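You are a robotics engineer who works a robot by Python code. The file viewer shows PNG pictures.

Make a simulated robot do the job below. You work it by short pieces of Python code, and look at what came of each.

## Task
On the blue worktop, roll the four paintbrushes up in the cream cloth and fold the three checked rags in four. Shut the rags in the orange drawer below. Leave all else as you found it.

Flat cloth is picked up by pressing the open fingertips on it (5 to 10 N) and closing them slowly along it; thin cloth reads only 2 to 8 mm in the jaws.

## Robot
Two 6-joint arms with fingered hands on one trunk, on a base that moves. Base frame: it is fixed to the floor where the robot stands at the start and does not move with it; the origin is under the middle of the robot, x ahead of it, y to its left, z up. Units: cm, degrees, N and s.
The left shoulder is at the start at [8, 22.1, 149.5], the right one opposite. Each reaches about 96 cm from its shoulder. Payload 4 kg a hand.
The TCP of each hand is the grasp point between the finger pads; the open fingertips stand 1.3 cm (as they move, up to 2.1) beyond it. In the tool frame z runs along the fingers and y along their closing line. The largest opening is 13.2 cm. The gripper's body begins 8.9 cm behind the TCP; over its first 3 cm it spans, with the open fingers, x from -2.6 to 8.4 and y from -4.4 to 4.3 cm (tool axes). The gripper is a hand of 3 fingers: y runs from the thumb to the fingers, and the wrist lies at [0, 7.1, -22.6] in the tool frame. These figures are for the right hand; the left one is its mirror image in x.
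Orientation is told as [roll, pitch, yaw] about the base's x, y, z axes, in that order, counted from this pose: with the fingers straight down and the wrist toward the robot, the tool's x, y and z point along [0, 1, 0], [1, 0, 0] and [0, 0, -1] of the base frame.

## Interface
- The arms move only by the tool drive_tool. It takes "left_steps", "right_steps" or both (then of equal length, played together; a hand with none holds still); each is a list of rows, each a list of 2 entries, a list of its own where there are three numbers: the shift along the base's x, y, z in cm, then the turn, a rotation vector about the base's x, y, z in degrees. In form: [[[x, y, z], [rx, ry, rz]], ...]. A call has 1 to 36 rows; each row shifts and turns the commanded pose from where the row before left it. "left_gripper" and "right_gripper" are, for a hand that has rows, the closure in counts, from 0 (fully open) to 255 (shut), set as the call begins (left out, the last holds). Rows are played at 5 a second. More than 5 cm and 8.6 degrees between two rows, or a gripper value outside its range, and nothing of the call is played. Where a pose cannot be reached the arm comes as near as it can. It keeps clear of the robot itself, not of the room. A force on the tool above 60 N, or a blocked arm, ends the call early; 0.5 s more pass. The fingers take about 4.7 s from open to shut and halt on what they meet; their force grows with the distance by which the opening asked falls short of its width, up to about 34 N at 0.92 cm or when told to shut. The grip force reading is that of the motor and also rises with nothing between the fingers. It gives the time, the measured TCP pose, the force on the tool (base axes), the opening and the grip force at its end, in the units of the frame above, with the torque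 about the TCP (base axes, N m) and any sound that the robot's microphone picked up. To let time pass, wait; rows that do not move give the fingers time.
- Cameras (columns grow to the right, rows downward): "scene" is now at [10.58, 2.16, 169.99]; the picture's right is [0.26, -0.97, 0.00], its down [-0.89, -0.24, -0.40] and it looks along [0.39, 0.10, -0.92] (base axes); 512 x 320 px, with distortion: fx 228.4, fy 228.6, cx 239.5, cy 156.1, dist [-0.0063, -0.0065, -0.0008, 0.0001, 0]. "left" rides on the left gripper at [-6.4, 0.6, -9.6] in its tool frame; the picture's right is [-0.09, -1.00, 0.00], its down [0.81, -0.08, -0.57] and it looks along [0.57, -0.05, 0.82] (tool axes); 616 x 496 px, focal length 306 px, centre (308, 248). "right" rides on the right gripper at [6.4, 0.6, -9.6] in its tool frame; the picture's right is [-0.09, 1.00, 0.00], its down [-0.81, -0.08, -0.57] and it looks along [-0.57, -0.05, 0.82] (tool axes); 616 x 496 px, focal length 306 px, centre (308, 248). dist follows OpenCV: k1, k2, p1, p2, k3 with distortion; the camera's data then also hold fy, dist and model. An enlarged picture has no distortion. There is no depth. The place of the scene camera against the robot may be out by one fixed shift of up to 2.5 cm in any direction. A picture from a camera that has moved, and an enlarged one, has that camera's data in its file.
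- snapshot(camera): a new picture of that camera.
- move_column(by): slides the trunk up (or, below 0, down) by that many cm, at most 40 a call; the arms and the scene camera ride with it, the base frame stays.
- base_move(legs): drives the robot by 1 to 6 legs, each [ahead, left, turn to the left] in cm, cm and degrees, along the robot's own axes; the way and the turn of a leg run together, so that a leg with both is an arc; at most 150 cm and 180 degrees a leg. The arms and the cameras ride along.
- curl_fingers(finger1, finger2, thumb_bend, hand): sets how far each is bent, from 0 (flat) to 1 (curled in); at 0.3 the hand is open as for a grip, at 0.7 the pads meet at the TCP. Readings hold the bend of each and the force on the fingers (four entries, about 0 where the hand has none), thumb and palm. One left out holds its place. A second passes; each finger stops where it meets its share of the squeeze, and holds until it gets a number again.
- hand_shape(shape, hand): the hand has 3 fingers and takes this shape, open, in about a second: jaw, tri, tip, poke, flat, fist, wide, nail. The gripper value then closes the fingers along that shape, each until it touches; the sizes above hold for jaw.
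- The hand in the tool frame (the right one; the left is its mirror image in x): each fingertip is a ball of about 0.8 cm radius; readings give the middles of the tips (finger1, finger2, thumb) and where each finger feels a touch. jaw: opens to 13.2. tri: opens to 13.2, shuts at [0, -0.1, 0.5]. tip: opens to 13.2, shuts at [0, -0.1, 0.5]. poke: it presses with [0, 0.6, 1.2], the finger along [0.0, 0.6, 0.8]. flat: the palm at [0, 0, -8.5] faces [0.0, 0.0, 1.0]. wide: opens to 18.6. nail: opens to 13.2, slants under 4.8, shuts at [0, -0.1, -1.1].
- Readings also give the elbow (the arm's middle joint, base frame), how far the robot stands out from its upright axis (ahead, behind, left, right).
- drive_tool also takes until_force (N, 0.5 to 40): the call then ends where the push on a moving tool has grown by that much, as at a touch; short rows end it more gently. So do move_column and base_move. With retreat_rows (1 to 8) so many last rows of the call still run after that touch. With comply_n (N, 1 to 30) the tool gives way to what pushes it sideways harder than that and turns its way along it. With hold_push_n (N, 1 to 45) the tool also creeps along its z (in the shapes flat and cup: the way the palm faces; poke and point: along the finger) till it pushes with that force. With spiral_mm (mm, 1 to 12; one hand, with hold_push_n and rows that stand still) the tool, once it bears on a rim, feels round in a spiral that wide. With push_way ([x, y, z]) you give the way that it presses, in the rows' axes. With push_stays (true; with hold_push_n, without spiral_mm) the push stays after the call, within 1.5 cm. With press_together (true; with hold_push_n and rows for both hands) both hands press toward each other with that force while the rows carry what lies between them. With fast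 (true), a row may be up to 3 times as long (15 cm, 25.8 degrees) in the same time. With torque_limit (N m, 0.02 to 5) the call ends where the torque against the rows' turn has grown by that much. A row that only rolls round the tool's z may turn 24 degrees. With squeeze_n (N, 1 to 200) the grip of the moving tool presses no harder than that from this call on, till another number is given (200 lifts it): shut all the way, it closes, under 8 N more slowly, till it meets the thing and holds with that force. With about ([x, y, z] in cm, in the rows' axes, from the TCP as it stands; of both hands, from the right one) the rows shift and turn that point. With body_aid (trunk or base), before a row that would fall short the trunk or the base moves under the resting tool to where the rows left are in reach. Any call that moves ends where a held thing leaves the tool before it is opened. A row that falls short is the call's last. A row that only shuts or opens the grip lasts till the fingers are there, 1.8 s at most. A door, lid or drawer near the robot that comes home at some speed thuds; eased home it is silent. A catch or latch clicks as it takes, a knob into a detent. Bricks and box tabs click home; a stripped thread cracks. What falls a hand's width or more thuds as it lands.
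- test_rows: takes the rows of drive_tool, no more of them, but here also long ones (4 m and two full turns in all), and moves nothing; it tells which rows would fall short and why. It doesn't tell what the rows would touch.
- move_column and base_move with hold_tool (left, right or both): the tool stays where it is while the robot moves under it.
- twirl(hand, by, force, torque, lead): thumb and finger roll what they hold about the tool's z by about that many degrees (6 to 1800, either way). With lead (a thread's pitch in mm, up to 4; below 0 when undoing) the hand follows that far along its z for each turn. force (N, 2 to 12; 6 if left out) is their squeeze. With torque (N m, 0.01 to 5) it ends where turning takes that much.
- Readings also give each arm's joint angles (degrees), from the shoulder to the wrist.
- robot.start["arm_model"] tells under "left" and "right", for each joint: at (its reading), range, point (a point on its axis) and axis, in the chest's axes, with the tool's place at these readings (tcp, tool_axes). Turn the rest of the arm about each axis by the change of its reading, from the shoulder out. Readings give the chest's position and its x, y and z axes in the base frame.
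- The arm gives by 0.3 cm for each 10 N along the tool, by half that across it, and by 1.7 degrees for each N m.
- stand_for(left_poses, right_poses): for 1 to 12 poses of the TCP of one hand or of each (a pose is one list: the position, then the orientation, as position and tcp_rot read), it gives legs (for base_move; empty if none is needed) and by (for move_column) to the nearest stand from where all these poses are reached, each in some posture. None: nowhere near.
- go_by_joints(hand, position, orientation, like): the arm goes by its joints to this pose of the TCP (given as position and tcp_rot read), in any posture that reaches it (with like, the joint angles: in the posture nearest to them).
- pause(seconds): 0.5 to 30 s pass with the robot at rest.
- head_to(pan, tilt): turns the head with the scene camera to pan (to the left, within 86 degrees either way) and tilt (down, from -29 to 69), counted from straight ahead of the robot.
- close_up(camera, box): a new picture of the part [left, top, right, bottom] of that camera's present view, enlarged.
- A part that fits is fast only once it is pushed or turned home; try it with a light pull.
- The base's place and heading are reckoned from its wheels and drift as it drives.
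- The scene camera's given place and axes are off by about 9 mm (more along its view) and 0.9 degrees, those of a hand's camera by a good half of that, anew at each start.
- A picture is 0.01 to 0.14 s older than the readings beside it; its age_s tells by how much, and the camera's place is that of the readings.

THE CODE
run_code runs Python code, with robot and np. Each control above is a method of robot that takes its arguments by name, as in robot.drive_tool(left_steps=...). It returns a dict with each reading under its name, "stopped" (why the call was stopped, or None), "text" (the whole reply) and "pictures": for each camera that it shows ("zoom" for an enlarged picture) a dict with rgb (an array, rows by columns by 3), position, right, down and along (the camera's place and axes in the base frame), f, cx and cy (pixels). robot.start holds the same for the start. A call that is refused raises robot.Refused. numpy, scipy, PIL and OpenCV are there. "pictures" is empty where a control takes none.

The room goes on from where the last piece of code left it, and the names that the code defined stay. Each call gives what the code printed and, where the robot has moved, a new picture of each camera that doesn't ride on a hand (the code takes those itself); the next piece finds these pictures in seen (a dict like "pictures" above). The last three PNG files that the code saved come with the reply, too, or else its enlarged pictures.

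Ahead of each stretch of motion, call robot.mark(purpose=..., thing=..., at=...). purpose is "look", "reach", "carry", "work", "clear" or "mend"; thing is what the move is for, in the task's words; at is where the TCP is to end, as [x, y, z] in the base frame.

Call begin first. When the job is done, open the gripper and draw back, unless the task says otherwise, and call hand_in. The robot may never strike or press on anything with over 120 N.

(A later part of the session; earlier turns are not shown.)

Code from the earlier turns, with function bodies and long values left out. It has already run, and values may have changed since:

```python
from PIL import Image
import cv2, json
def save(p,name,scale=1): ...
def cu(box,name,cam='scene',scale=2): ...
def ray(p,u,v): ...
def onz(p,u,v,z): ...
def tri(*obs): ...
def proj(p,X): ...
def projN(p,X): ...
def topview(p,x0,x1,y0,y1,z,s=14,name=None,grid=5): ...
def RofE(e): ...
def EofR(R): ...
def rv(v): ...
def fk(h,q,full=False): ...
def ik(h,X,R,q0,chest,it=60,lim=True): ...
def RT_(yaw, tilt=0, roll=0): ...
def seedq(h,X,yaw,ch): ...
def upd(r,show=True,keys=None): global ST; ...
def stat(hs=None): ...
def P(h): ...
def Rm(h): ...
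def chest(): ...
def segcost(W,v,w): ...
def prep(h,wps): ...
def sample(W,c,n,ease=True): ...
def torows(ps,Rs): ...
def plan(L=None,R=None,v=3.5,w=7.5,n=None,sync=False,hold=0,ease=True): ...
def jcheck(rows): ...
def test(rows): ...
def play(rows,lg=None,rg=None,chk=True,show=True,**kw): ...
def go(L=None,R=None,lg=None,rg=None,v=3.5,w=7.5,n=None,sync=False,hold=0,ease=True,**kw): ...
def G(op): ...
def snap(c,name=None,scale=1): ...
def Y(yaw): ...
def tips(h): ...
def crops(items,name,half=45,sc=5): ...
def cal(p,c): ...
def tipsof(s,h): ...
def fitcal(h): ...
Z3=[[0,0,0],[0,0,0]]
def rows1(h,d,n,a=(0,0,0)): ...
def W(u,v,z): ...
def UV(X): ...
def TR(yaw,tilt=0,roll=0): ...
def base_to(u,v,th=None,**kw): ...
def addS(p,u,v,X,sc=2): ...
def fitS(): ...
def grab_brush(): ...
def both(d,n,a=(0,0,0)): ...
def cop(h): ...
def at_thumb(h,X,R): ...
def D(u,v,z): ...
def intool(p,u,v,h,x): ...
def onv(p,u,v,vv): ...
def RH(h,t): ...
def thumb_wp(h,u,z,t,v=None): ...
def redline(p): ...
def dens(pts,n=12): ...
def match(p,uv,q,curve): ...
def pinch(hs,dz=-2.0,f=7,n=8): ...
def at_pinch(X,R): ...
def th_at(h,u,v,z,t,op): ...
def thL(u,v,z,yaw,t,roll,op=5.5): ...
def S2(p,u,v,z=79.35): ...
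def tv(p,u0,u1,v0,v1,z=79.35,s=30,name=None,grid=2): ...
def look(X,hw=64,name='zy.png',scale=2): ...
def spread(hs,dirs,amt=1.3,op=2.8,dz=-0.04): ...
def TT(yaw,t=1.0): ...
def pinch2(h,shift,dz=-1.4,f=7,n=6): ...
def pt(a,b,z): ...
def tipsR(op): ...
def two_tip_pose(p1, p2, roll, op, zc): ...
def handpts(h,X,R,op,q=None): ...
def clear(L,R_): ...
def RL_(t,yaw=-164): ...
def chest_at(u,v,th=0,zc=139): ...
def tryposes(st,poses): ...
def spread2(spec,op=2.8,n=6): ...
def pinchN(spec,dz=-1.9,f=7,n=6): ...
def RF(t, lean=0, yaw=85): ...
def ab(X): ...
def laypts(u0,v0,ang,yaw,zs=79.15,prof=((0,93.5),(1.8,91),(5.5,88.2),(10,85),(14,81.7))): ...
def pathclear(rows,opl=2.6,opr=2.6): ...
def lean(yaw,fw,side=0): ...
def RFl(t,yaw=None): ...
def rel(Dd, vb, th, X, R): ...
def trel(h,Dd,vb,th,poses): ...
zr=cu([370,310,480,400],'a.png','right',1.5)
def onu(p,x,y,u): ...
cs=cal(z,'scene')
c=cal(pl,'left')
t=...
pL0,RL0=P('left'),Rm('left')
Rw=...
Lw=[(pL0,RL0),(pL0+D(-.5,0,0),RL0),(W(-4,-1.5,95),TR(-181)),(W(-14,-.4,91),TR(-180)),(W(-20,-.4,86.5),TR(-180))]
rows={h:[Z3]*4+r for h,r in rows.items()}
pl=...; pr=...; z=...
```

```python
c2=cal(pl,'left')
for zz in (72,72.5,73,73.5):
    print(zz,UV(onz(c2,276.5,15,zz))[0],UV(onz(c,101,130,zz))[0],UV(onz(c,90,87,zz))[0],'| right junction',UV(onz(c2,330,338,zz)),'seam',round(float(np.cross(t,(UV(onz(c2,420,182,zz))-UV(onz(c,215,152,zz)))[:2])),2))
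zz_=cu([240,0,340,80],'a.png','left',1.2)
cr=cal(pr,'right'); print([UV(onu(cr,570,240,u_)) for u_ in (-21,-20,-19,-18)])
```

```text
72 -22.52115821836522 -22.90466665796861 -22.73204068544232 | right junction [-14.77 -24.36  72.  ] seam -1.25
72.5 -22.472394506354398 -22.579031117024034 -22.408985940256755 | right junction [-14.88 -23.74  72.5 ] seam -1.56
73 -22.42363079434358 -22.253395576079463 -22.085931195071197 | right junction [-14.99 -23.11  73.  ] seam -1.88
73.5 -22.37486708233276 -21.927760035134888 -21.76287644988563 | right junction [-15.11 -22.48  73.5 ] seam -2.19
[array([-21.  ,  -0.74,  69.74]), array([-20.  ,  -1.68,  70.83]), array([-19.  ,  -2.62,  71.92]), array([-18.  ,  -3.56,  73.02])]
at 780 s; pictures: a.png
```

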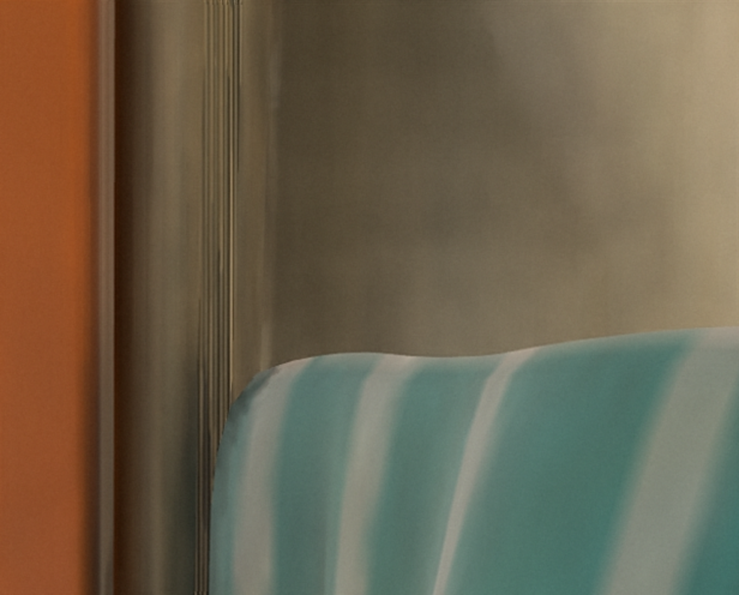

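```python
ZF=72.5
old=dict(zr); print(zr['along'],zr['f'],zr['cx'],zr['cy'],pr['f'],pr['cx'])
old.update(f=306,cx=308,cy=248); old=cal(old,'right')
pA=np.array([41.09,22.71,95.79]); RA=rv([0,0,173.4]); pB=P('left'); RB=rv([0,0,174.4])
M=RB@RA.T
old2=dict(old); old2['position']=pB+M@(np.array(old['position'])-pA)
for k in ('right','down','along'): old2[k]=M@np.array(old[k])
for px in ((384,432),(412,427)):
    X,e=tri((old2,*px),(cr,570,239)); print(px,UV(X),np.round(e,2))
zz_=cu([516,200,616,340],'a.png','right',1.5)
```

```text
[ 0.45  0.35 -0.82] 1686.7 -336.8 -341.7 306.1 308.0
(384, 432) [-15.98  -5.59  75.05] [0.13 0.13]
(412, 427) [-18.17  -3.31  73.68] [0.78 0.78]
at 780 s; pictures: a.png
```

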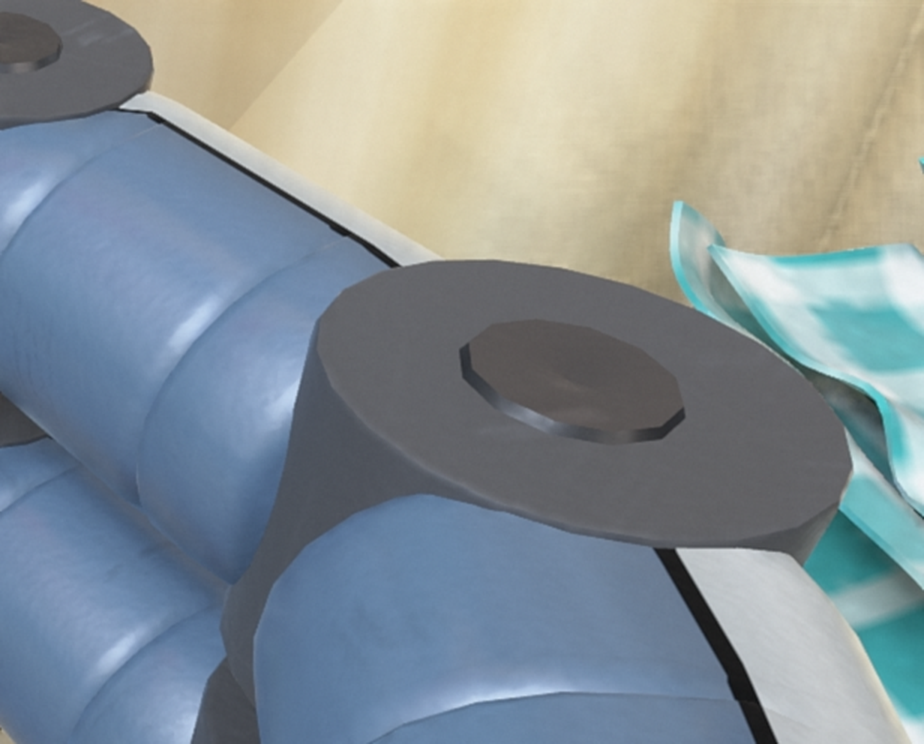

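```python
def drawerlay(v,yaw,L=11.3):
    zt=77.8+L-2.6
    return [(W(-29.5,v,zt),TR(yaw)),(W(-22,v,zt-.5),TR(yaw)),(W(-16,v,zt-2),TR(yaw)),(W(-12.3,v,80.3),lean(yaw,3)),(W(-9.3,v,ZF+2.7),lean(yaw,8))]
wp=[(W(-22,-.4,90),TR(-180)),(W(-28,-.4,90),TR(-180))]+drawerlay(-.4,-180)
rows=plan(L=wp,v=1.9); jcheck(rows); print(min(pathclear(rows,0,2.7)))
if test(rows):
    robot.mark(purpose='carry',thing='green checked rag',at=wp[-1][0].tolist())
    play(rows)
    pl=snap('left','l.png'); pr=snap('right','r.png')
    z=look(W(-14,0,74),48,'zy.png')
```

```text
jc left 23 min [ -76.  -23.    0.   98.  -39.  -97. -132.] max [ -44.   -9.    0.  134.  -30.  -56. -112.] minabsJ6 56.0 err 0.0
9.5
t784.9 L p[32.94, 24.98, 75.18] r[-0.2, 8.2, 174.4] F[0.7, -0.1, 1.4] op0.27 gf19.9 ff[0.0, 0.0, 0.0, 0.0, 0.1, 0.0] q[-45, -9, 0, 98, -39, -57, -122]
  > left joints allow a turn about the tool's z of: [30.0, -100.0]
at 785 s; pictures: scene, l.png, r.png, zy.png
```

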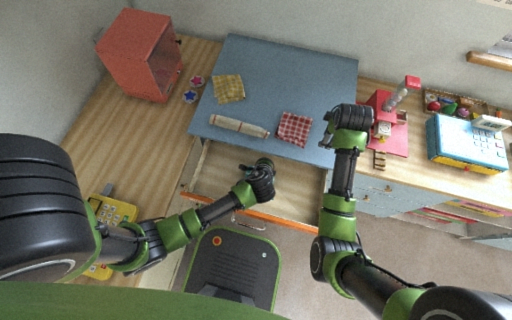

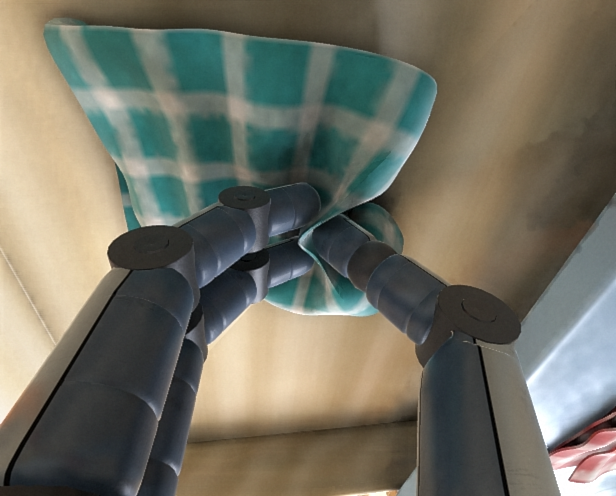

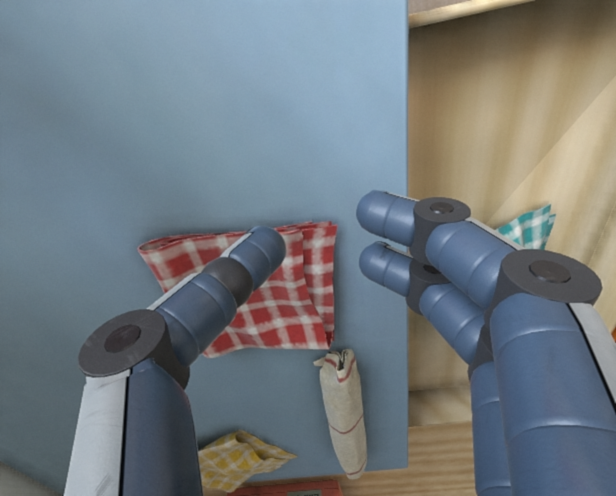

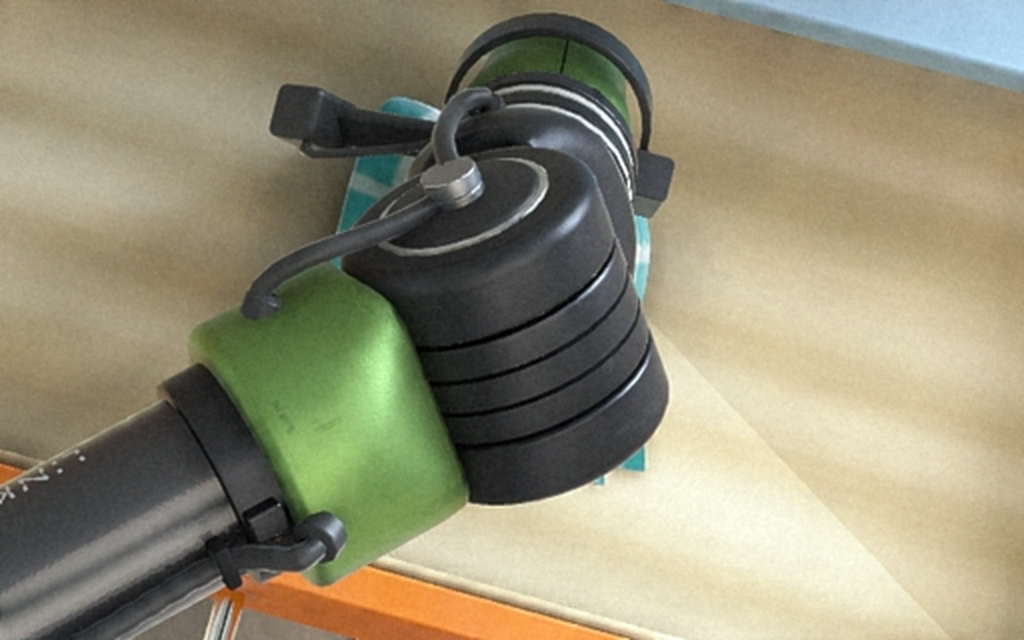

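```python
zl=cu([240,170,440,330],'a.png','left',1.5)
zr=cu([480,185,580,265],'b.png','right',1.2)
c=cal(pl,'left'); print([UV(onz(c,400,240,zz)) for zz in (72.6,74)],[UV(onz(c,372,204,zz)) for zz in (72.6,74)],UV(onz(c,47,22,73)))
```

```text
[array([-3.79, -2.34, 72.6 ]), array([-4.62, -1.4 , 74.  ])] [array([-5.74, -0.36, 72.6 ]), array([-6.35,  0.35, 74.  ])] [-16.87   5.3   73.  ]
at 785 s; pictures: a.png, b.png
```

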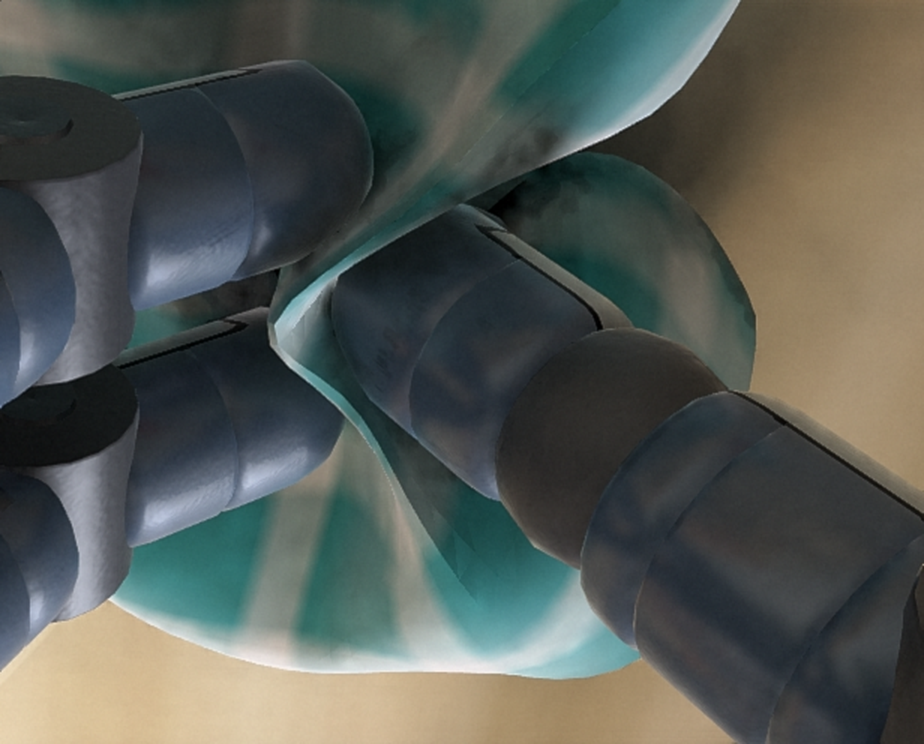

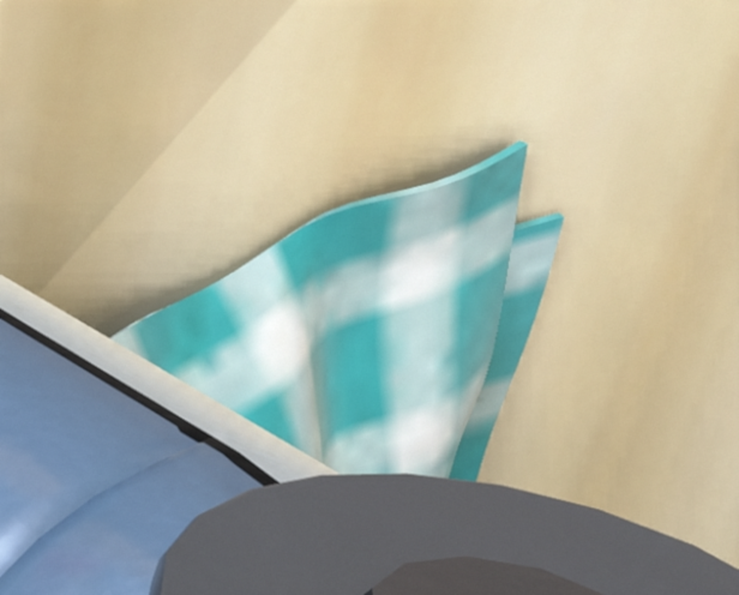

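```python
rows=plan(R=[(W(5,-9.5,88),TR(178))],v=2.5); print(min(pathclear(rows,0,2.7)))
robot.mark(purpose='reach',thing='red checked rag',at=W(17,-9,80.7).tolist())
play(rows)
pr=snap('right','r.png')
c=cal(pr,'right'); q=proj(c,W(-11,-3,73)); print(q)
zr=cu([int(q[0])-100,int(q[1])-80,min(616,int(q[0])+100),int(q[1])+80],'b.png','right',1.6)
```

```text
6.3
t787.4 R p[46.42, 14.48, 87.94] r[0.0, -0.1, 172.3] F[-0.2, -0.6, -0.2] op2.77 gf0.1 ff[0.1, 0.0, 0.1, 0.0, 0.1, 0.0] q[-18, 7, 0, 103, -13, -72, -160]
  > right joints allow a turn about the tool's z of: [80.0, -10.0]
[511.06 188.84]
at 787 s; pictures: scene, r.png, b.png
```

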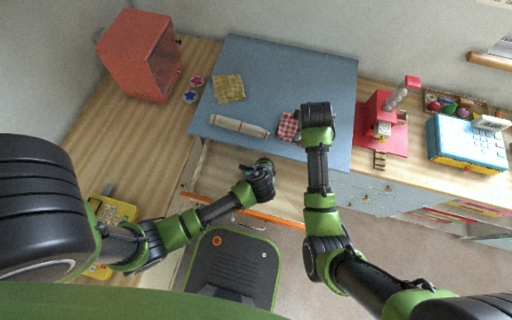

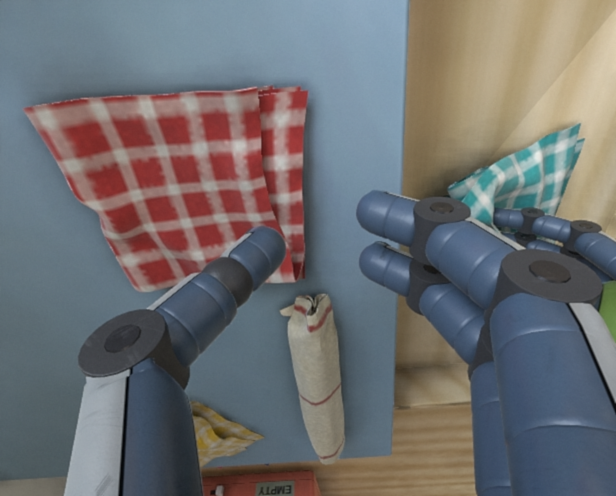

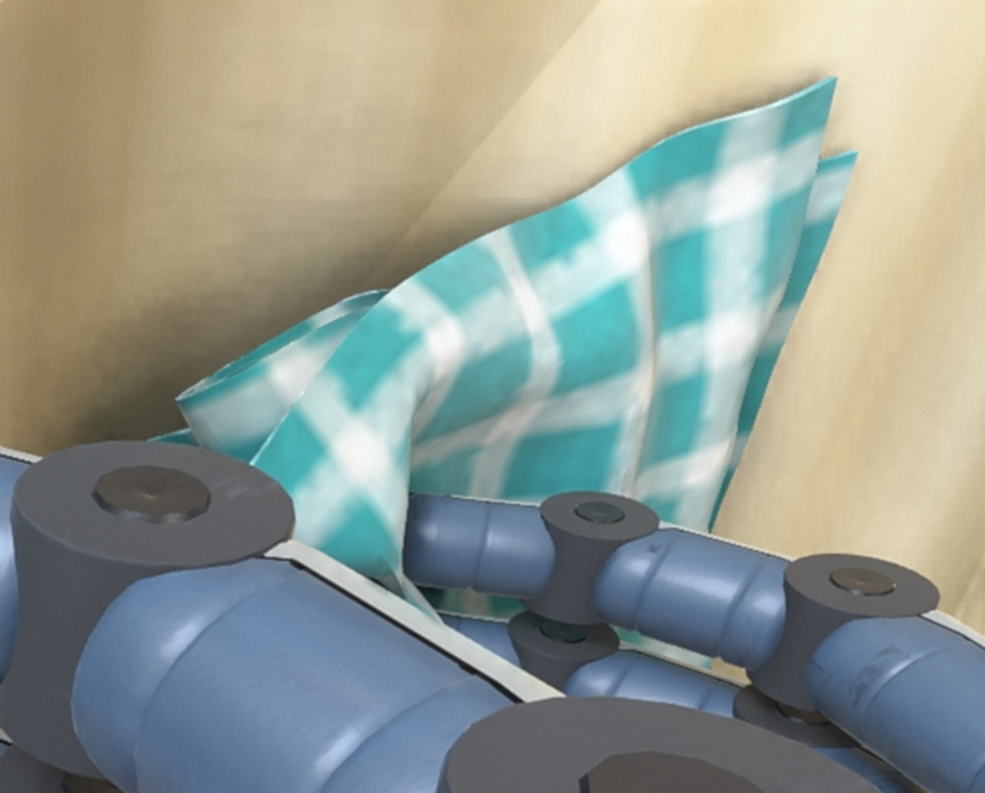

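```python
robot.mark(purpose='mend',thing='green checked rag',at=W(-12,-.4,87).tolist())
rows=plan(L=[(W(-10.5,-.4,80),lean(-180,4)),(W(-12,-.4,87),TR(-180))],v=2,hold=2); print(min(pathclear(rows,0,2.7)))
play(rows)
pr=snap('right','r.png'); pl=snap('left','l.png')
c=cal(pr,'right'); q=proj(c,W(-11,-3,80)); print(q)
zr=cu([416,120,616,280],'b.png','right',1.6)
```

```text
4.1
t789.6 L p[30.38, 25.28, 87.04] r[-0.1, 0.0, 174.4] F[0.5, 0.2, 0.2] op0.28 gf19.9 ff[0.0, 0.0, 0.0, 0.0, 0.0, 0.1] q[-44, -8, 0, 118, -27, -80, -138]
  > left joints allow a turn about the tool's z of: [30.0, -50.0]
[567.51 232.47]
at 790 s; pictures: scene, r.png, l.png, b.png
```

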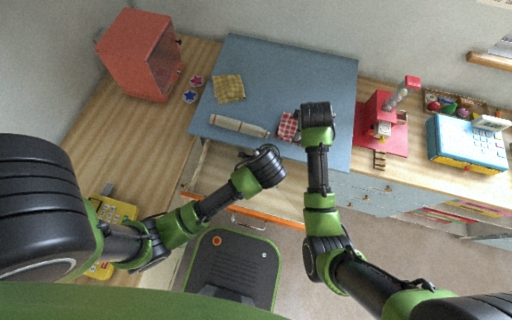

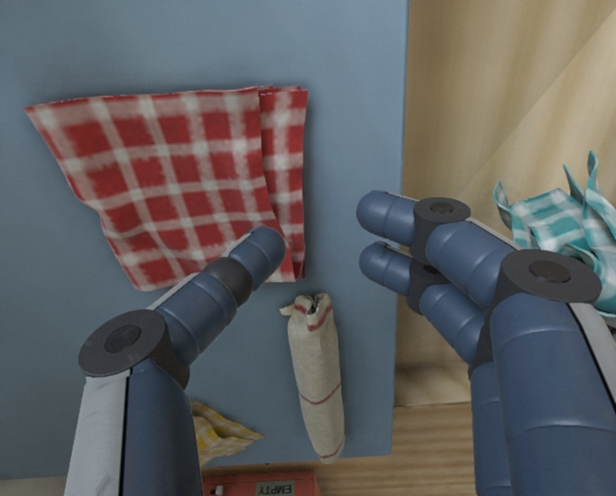

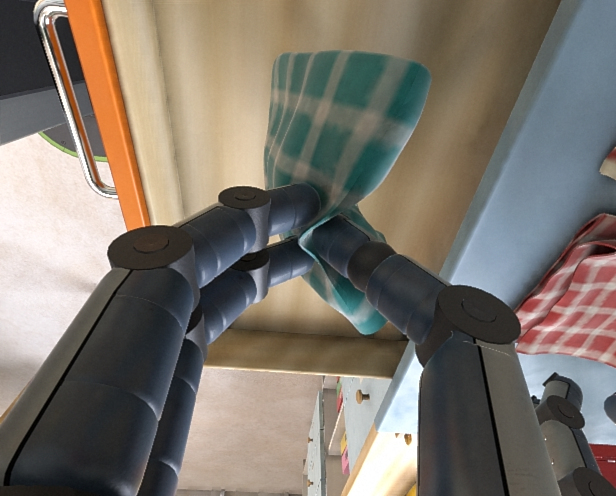

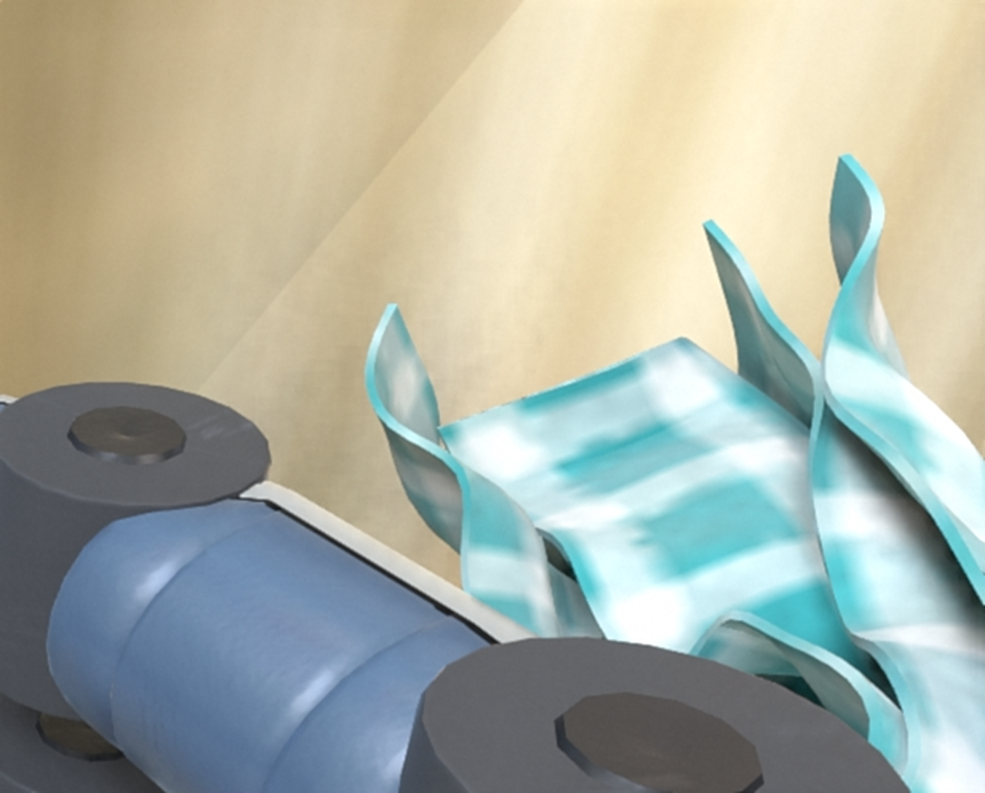

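```python
wp1=[(W(-12.3,-2.0,86),TR(-155)),(W(-12.3,-2.5,83.3),TR(-138)),(W(-12,.5,81.9),TR(-130)),(W(-11.8,4.5,81.6),TR(-112)),(W(-11.6,8.3,81.0),TR(-96))]
wp2=[(W(-11.6,12.4,78.2),lean(-90,0,4)),(W(-11.6,15.8,ZF+2.7),lean(-90,0,8))]
rowsR=[(W(8,-12,88),TR(177))]*5
rows=plan(L=wp1+wp2,v=1.5); jcheck(rows); print(pathclear(rows,0,2.7),test(rows))
```

```text
jc left 22 min [ -50.   -7.    0.   93.  -44. -116. -136.] max [-28.   0.   0. 117. -29. -82. -69.] minabsJ6 82.0 err 0.0
TEST: left hand would fall short: row 6, 7 (row 6: the arm would meet the other arm; short by 0.6 cm and 3.0 degrees; another posture of the arm reaches the last pose; with body_aid the robot looks for a place from which the rows are in reach)
left fingertips at the last pose, as now bent (base frame): [[31.1, 41.4, 74.8], [33.5, 41.2, 74.8], [32.4, 42.7, 75.1]]
[3.7, 3.0, 2.3, 1.0, -0.3, -1.6, -2.3, -1.5, -0.3, 0.5, 1.2, 2.1, 3.2, 4.2, 5.0, 5.9, 6.9, 7.9, 8.9, 10.0, 11.0, 11.4] False
at 791 s; pictures: scene
```

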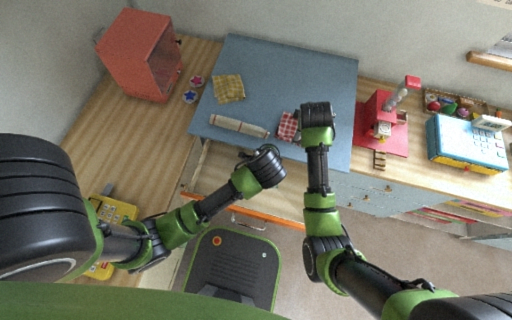

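```python
wp1=[(W(-12.3,-.6,86),TR(-157)),(W(-12.3,-.8,83.3),TR(-138)),(W(-12,1.8,81.9),TR(-130)),(W(-11.8,5.2,81.6),TR(-112)),(W(-11.6,8.5,81.0),TR(-96))]
Rw=[(W(5,-14.5,88),TR(177))]+[(W(5,-17,88),TR(176))]*4
rows=plan(L=wp1,R=Rw,sync=True,v=1.5); jcheck(rows); print(pathclear(rows,0,2.7))
if min(pathclear(rows,0,2.7))>2.5 and test(rows):
    robot.mark(purpose='carry',thing='green checked rag',at=wp2[-1][0].tolist())
    play(rows)
    pl=snap('left','l.png'); pr=snap('right','r.png')
    z=look(W(-12,4,76),48,'zy.png')
```

```text
jc left 15 min [ -48.   -8.    0.  103.  -41. -116. -136.] max [-34.  -2.   0. 118. -28. -82. -74.] minabsJ6 82.0 err 0.0
  jc right 15 min [ -17.    5.    0.  103.  -13.  -72. -168.] max [  -8.    7.    0.  105.   -8.  -72. -161.] minabsJ6 72.0 err 0.0
[4.4, 5.1, 5.4, 5.2, 4.9, 4.5, 4.0, 4.3, 5.6, 6.4, 7.1, 8.0, 9.0, 10.0, 10.5]
t794.6 L p[31.69, 34.23, 80.78] r[0.1, 0.0, -101.8] F[0.2, -0.2, 1.2] op0.28 gf20.0 ff[0.0, 0.0, 0.1, 0.0, 0.1, 0.0] q[-34, -3, 0, 103, -39, -115, -74]
t794.6 R p[45.64, 7.16, 87.98] r[-0.2, -0.2, 170.9] F[0.1, 0.2, -0.3] op2.77 gf0.2 ff[0.0, 0.1, 0.1, 0.1, 0.0, 0.0] q[-8, 5, 0, 106, -8, -72, -168]
  > left joints allow a turn about the tool's z of: [100.0, 0.0]
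  > right joints allow a turn about the tool's z of: [90.0, 0.0]
at 795 s; pictures: scene, l.png, r.png, zy.png
```

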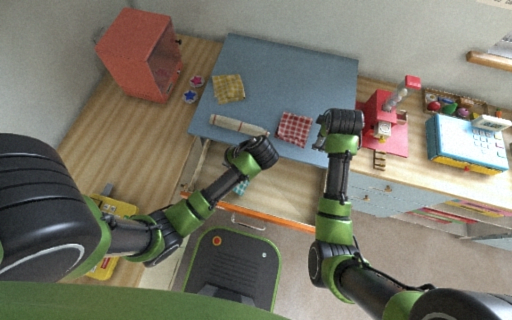

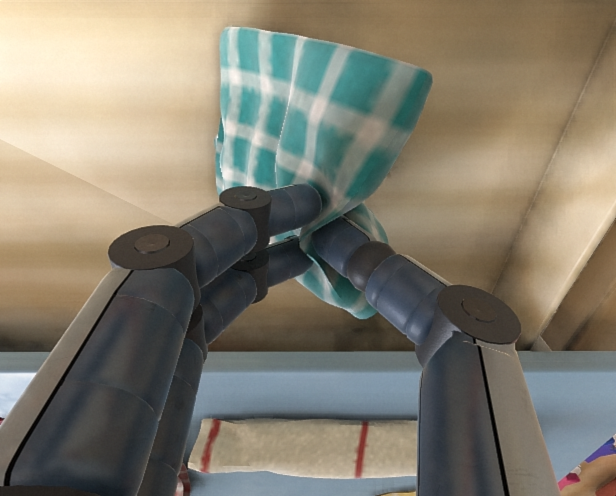

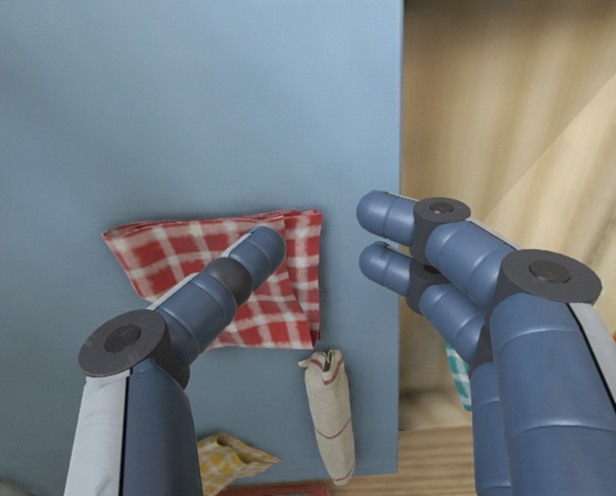

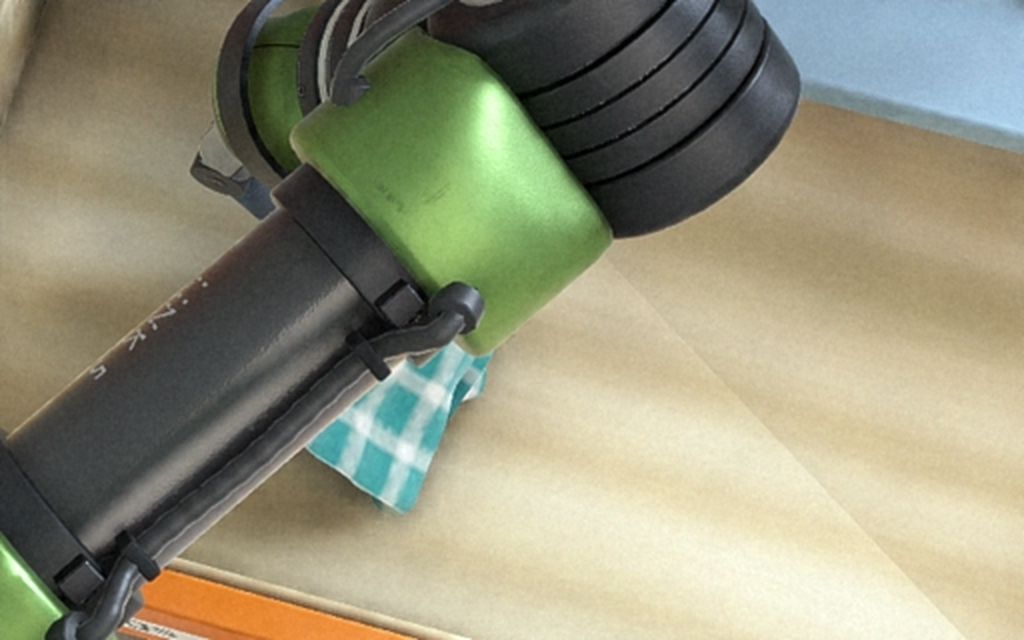

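```python
zl=cu([260,170,440,330],'a.png','left',1.5)
zr=cu([410,320,510,420],'b.png','right',1.2)
```

```text
at 795 s; pictures: a.png, b.png
```

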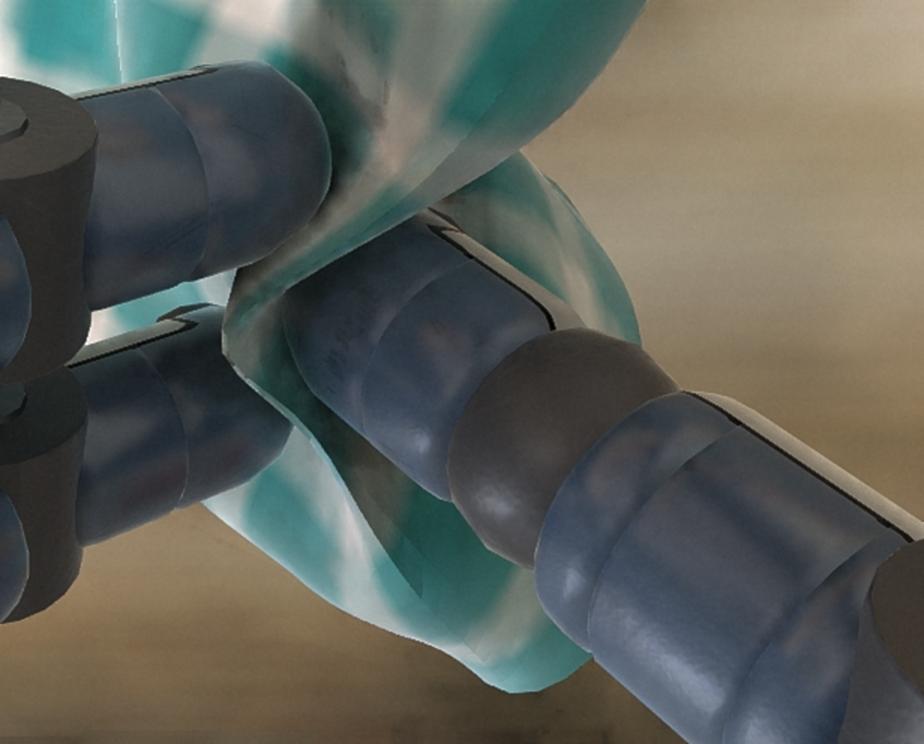

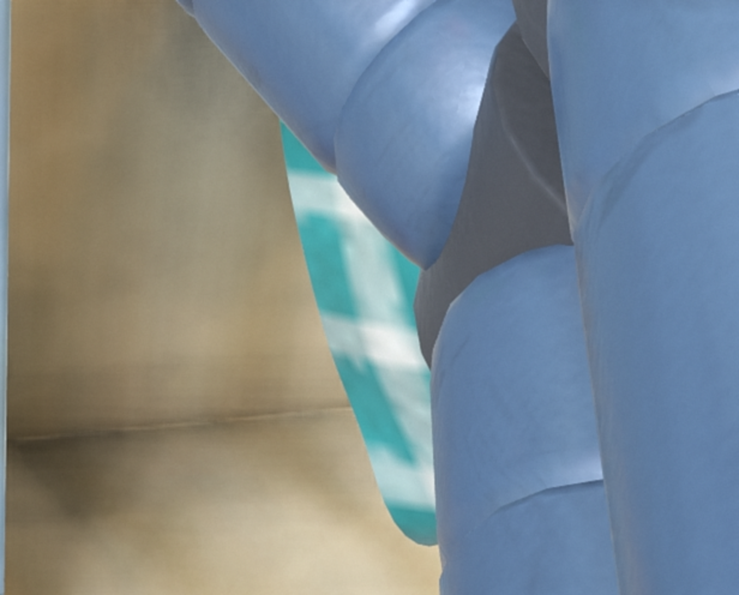

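```python
play(plan(L=[(W(-11.6,11.3,78.0),lean(-91,0,2)),(W(-11.6,13.6,ZF+2.65),lean(-90,0,4))],v=1.4))
robot.mark(purpose='clear',thing='green checked rag',at=W(-11.6,14.5,80).tolist())
play({'left':[Z3]+rows1('left',D(0,2.8,.3),7)['left']},lg=G(2.8))
rows=plan(L=[(W(-11.6,16.4,78.5),lean(-92,0,2)),(W(-11.6,14.5,80.3),lean(-94,3,0))],v=2); jcheck(rows); play(rows)
pl=snap('left','l.png'); pr=snap('right','r.png')
z=look(W(-12,8,74),48,'zy.png')
```

```text
t796.6 L p[31.99, 39.08, 75.33] r[0.0, 3.9, -95.2] F[0.3, -0.3, 1.2] op0.28 gf20.3 ff[0.0, 0.0, 0.0, 0.1, 0.0, 0.1] q[-29, -5, 0, 95, -40, -110, -68]
  > left joints allow a turn about the tool's z of: [100.0, -10.0]
t799.4 L p[32.31, 41.86, 75.6] r[0.0, 4.0, -95.3] F[0.6, -0.5, 0.8] op2.32 gf0.7 ff[0.0, 0.0, 0.1, 0.0, 0.1, 0.0] q[-25, -7, 0, 97, -41, -108, -71]
  > left joints allow a turn about the tool's z of: [90.0, -10.0]
  jc left 5 min [ -26.   -9.    0.   98.  -41. -109.  -78.] max [ -24.   -7.    0.  108.  -40. -108.  -73.] minabsJ6 108.0 err 0.0
t800.8 L p[32.13, 40.16, 80.26] r[2.9, 0.3, -99.4] F[0.3, 0.1, 0.7] op2.88 gf0.1 ff[0.0, 0.1, 0.0, 0.0, 0.1, 0.0] q[-27, -9, 0, 108, -40, -109, -76]
  > left joints allow a turn about the tool's z of: [90.0, -10.0]
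at 801 s; pictures: scene, l.png, r.png, zy.png
```

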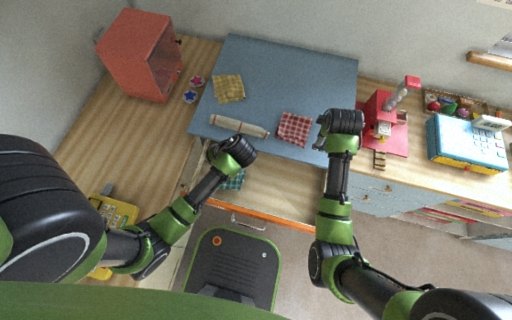

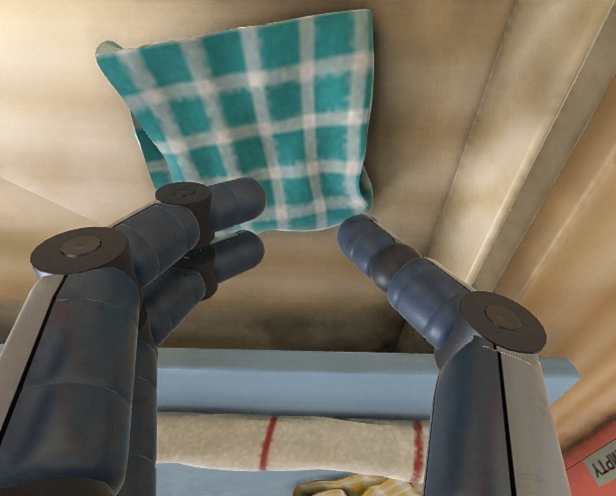

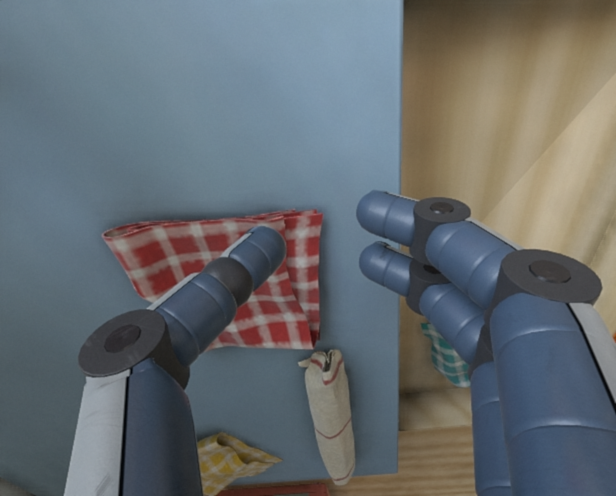

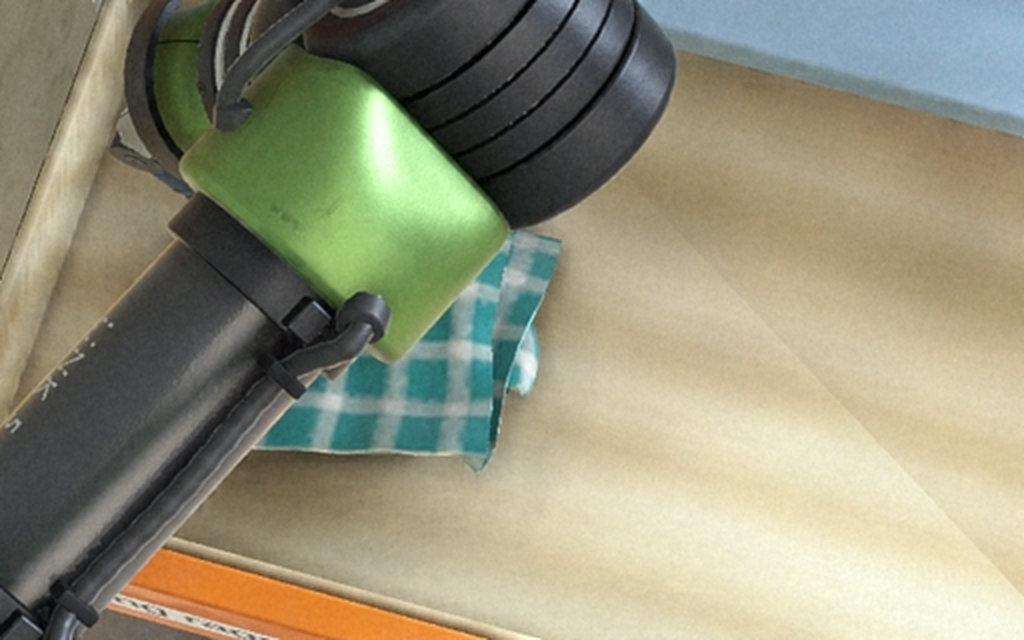

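```python
zl=cu([80,0,400,256],'a.png','left',1.5)
a=tv(cal(pl,'left'),-22,-2,0,22,z=74.3,s=28); b=tv(cal(z,'scene'),-22,-2,0,22,z=73.8,s=28)
Image.fromarray(np.hstack([a,b])).save('tv.png')
zr=cu([400,300,510,400],'b.png','right',1.2)
```

```text
at 801 s; pictures: a.png, tv.png, b.png
```

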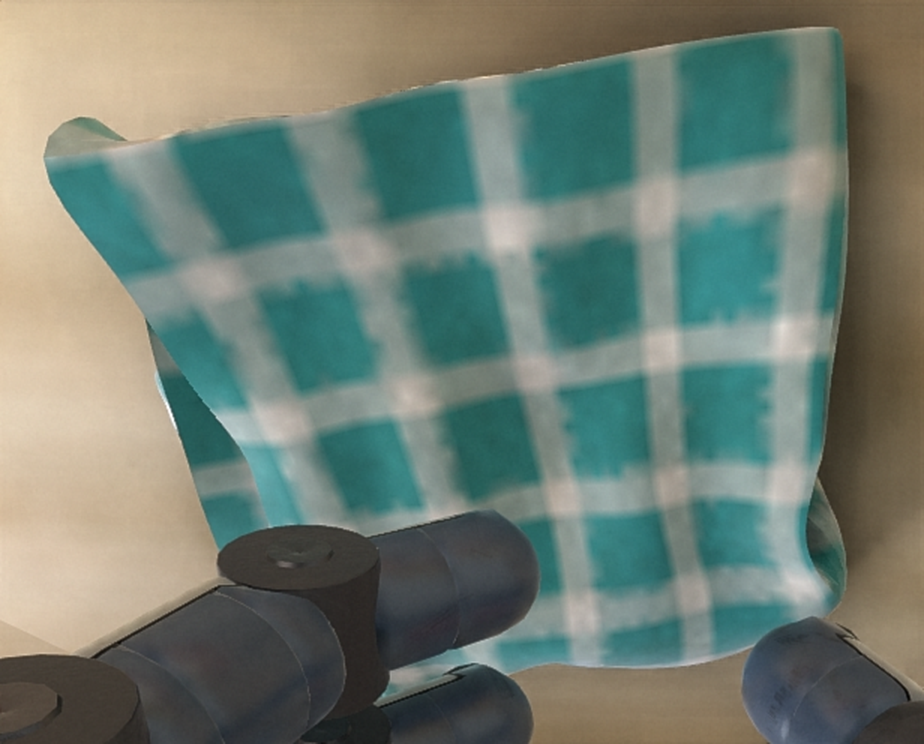

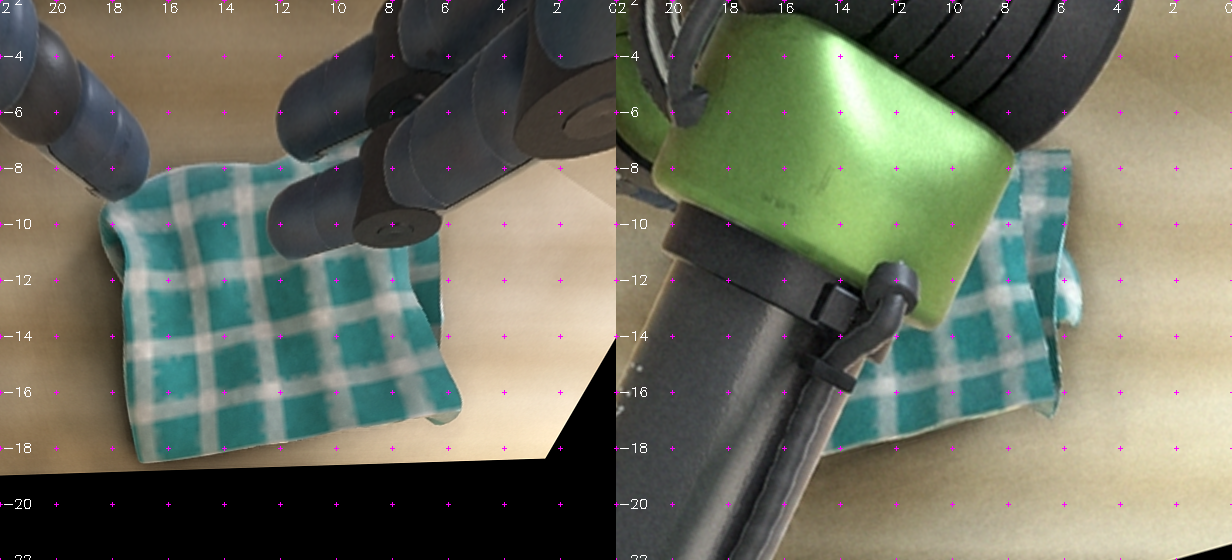

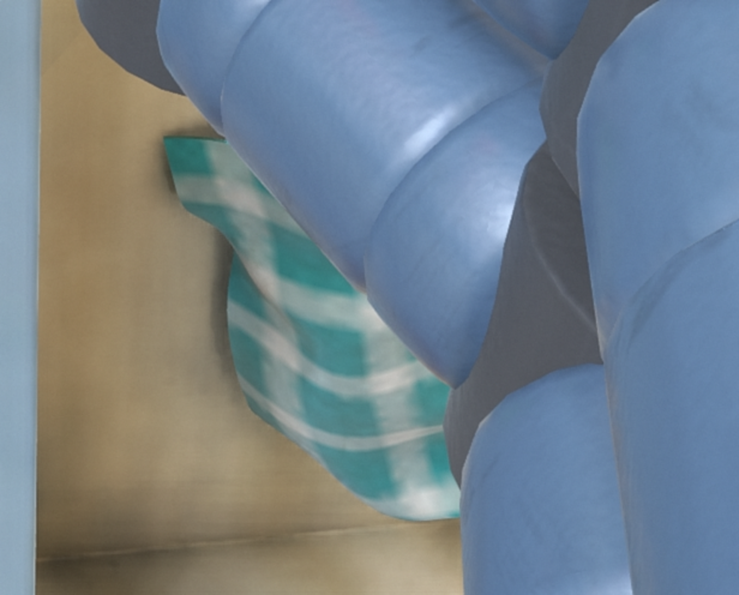

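```python
robot.mark(purpose='mend',thing='green checked rag',at=W(-14.2,15.2,74).tolist())
go(L=[(W(-14.0,16.1,78),TT(-89,4)),(W(-14.1,16.35,76.5),TT(-88,5))],lg=G(2.6),v=1.6)
pl=snap('left','l.png')
im=tv(cal(pl,'left'),-22,-4,6,22,z=74,s=36,grid=2)
for t_ in tips('left'):
    q=UV(t_); cv2.circle(im,(int((22-q[1])*36),int((-4-q[0])*36)),29,(255,0,0),2); print(q)
Image.fromarray(im).save('tv.png')
```

```text
t802.5 L p[29.88, 42.14, 76.5] r[0.2, -4.9, -93.9] F[0.5, 0.1, 1.6] op2.6 gf0.1 ff[0.0, 0.1, 0.0, 0.1, 0.1, 0.0] q[-21, -13, 0, 106, -33, -105, -73]
  > left joints allow a turn about the tool's z of: [90.0, -10.0]
[-15.19  14.12  76.09]
[-12.88  14.29  76.16]
[-14.14  18.45  75.95]
at 802 s; pictures: scene, l.png, tv.png
```

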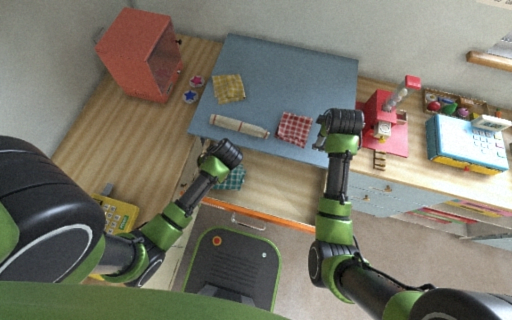

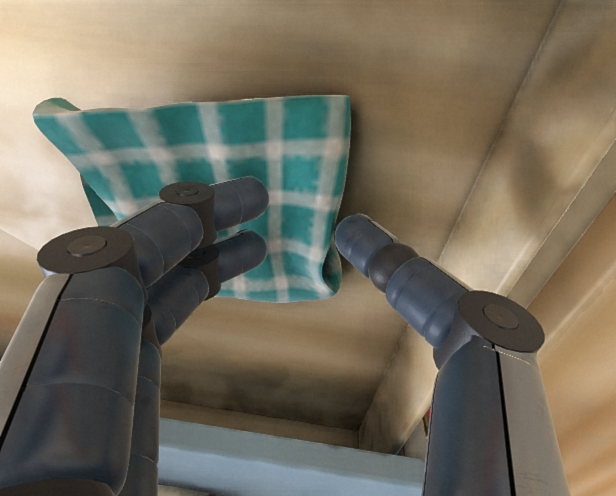

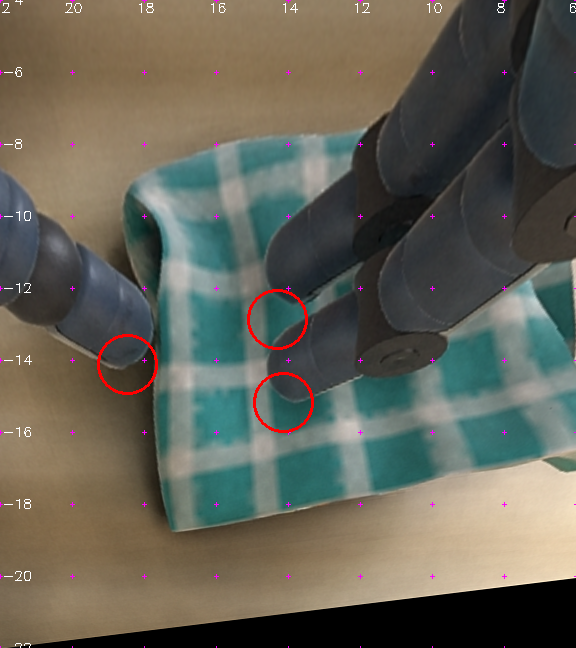

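```python
play(rows1('left',D(0,.25,-2.9),7),until_force=4,show=False)
play({'left':[Z3]*4},hold_push_n=7,chk=False,show=False)
print(cop('left'),[UV(t_) for t_ in tips('left')])
play({'left':rows1('left',D(0,-1.25,0),6)['left']+[Z3]*3},lg=255,hold_push_n=7,squeeze_n=7,chk=False)
pl=snap('left','l.png'); print([UV(t_) for t_ in tips('left')])
```

```text
> left joints allow a turn about the tool's z of: [90.0, -20.0]
  > left joints allow a turn about the tool's z of: [90.0, -30.0]
(array([ 0.51, -0.05,  2.1 ]), array([-4.35, -2.75])) [array([-15.23,  14.33,  72.87]), array([-12.92,  14.49,  72.94]), array([-14.18,  18.66,  72.73])]
t807.6 L p[29.77, 41.15, 73.18] r[0.3, -4.9, -93.9] F[-0.3, 1.0, 5.6] op0.0 gf7.2 ff[0.0, 0.0, 0.0, 0.0, 0.0, 0.0] q[-23, -12, 0, 99, -32, -102, -68]
  > left joints allow a turn about the tool's z of: [90.0, -20.0]
[array([-15.24,  15.02,  72.61]), array([-12.91,  14.84,  72.74]), array([-14.11,  16.58,  72.65])]
at 808 s; pictures: scene, l.png
```

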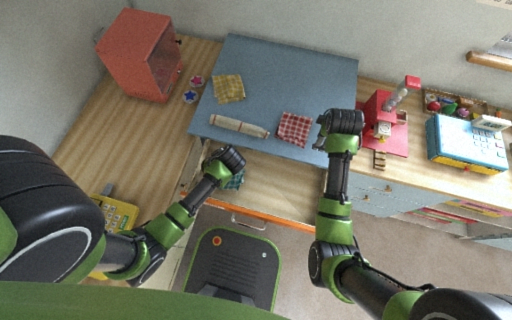

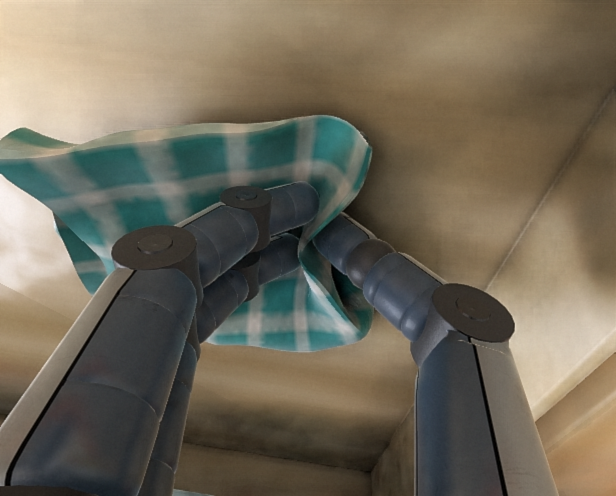

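```python
ZF=71.8
Lw=[(W(-14.1,15,75.5),TT(-88,4)),(W(-13.5,13,80),lean(-90,5,0)),(W(-12.5,11.5,86.5),lean(-94,14,-5))]
rows=plan(L=Lw,v=1.6,hold=2); jcheck(rows); rows['right']=[Z3]*len(rows['left'])
if test(rows):
    play({'left':[Z3]},lg=255,squeeze_n=16,chk=False,show=False)
    play(rows,rg=G(7.5))
    pl=snap('left','l.png'); pr=snap('right','r.png')
    z=look(W(-12,10,79),40,'zy.png')
```

```text
jc left 13 min [ -33.  -14.    0.  100.  -41. -112.  -70.] max [ -23.  -11.    0.  122.  -33. -102.  -68.] minabsJ6 102.0 err 0.0
  > left joints allow a turn about the tool's z of: [90.0, -20.0]
t811.0 L p[31.04, 37.13, 86.35] r[14.1, -4.1, -100.2] F[0.6, 0.2, 0.7] op0.0 gf15.7 ff[0.0, 0.0, 0.1, 0.0, 0.0, 0.0] q[-33, -14, 0, 122, -40, -111, -70]
t811.0 R p[45.64, 7.13, 88.01] r[-0.2, -0.2, 170.9] F[0.3, 0.0, 0.0] op7.5 gf0.0 ff[0.0, 0.0, 0.0, 0.0, 0.0, 0.1] q[-8, 5, 0, 106, -8, -72, -169]
  > left joints allow a turn about the tool's z of: [100.0, 0.0]
  > right joints allow a turn about the tool's z of: [90.0, 0.0]
at 812 s; pictures: scene, l.png, r.png, zy.png
```

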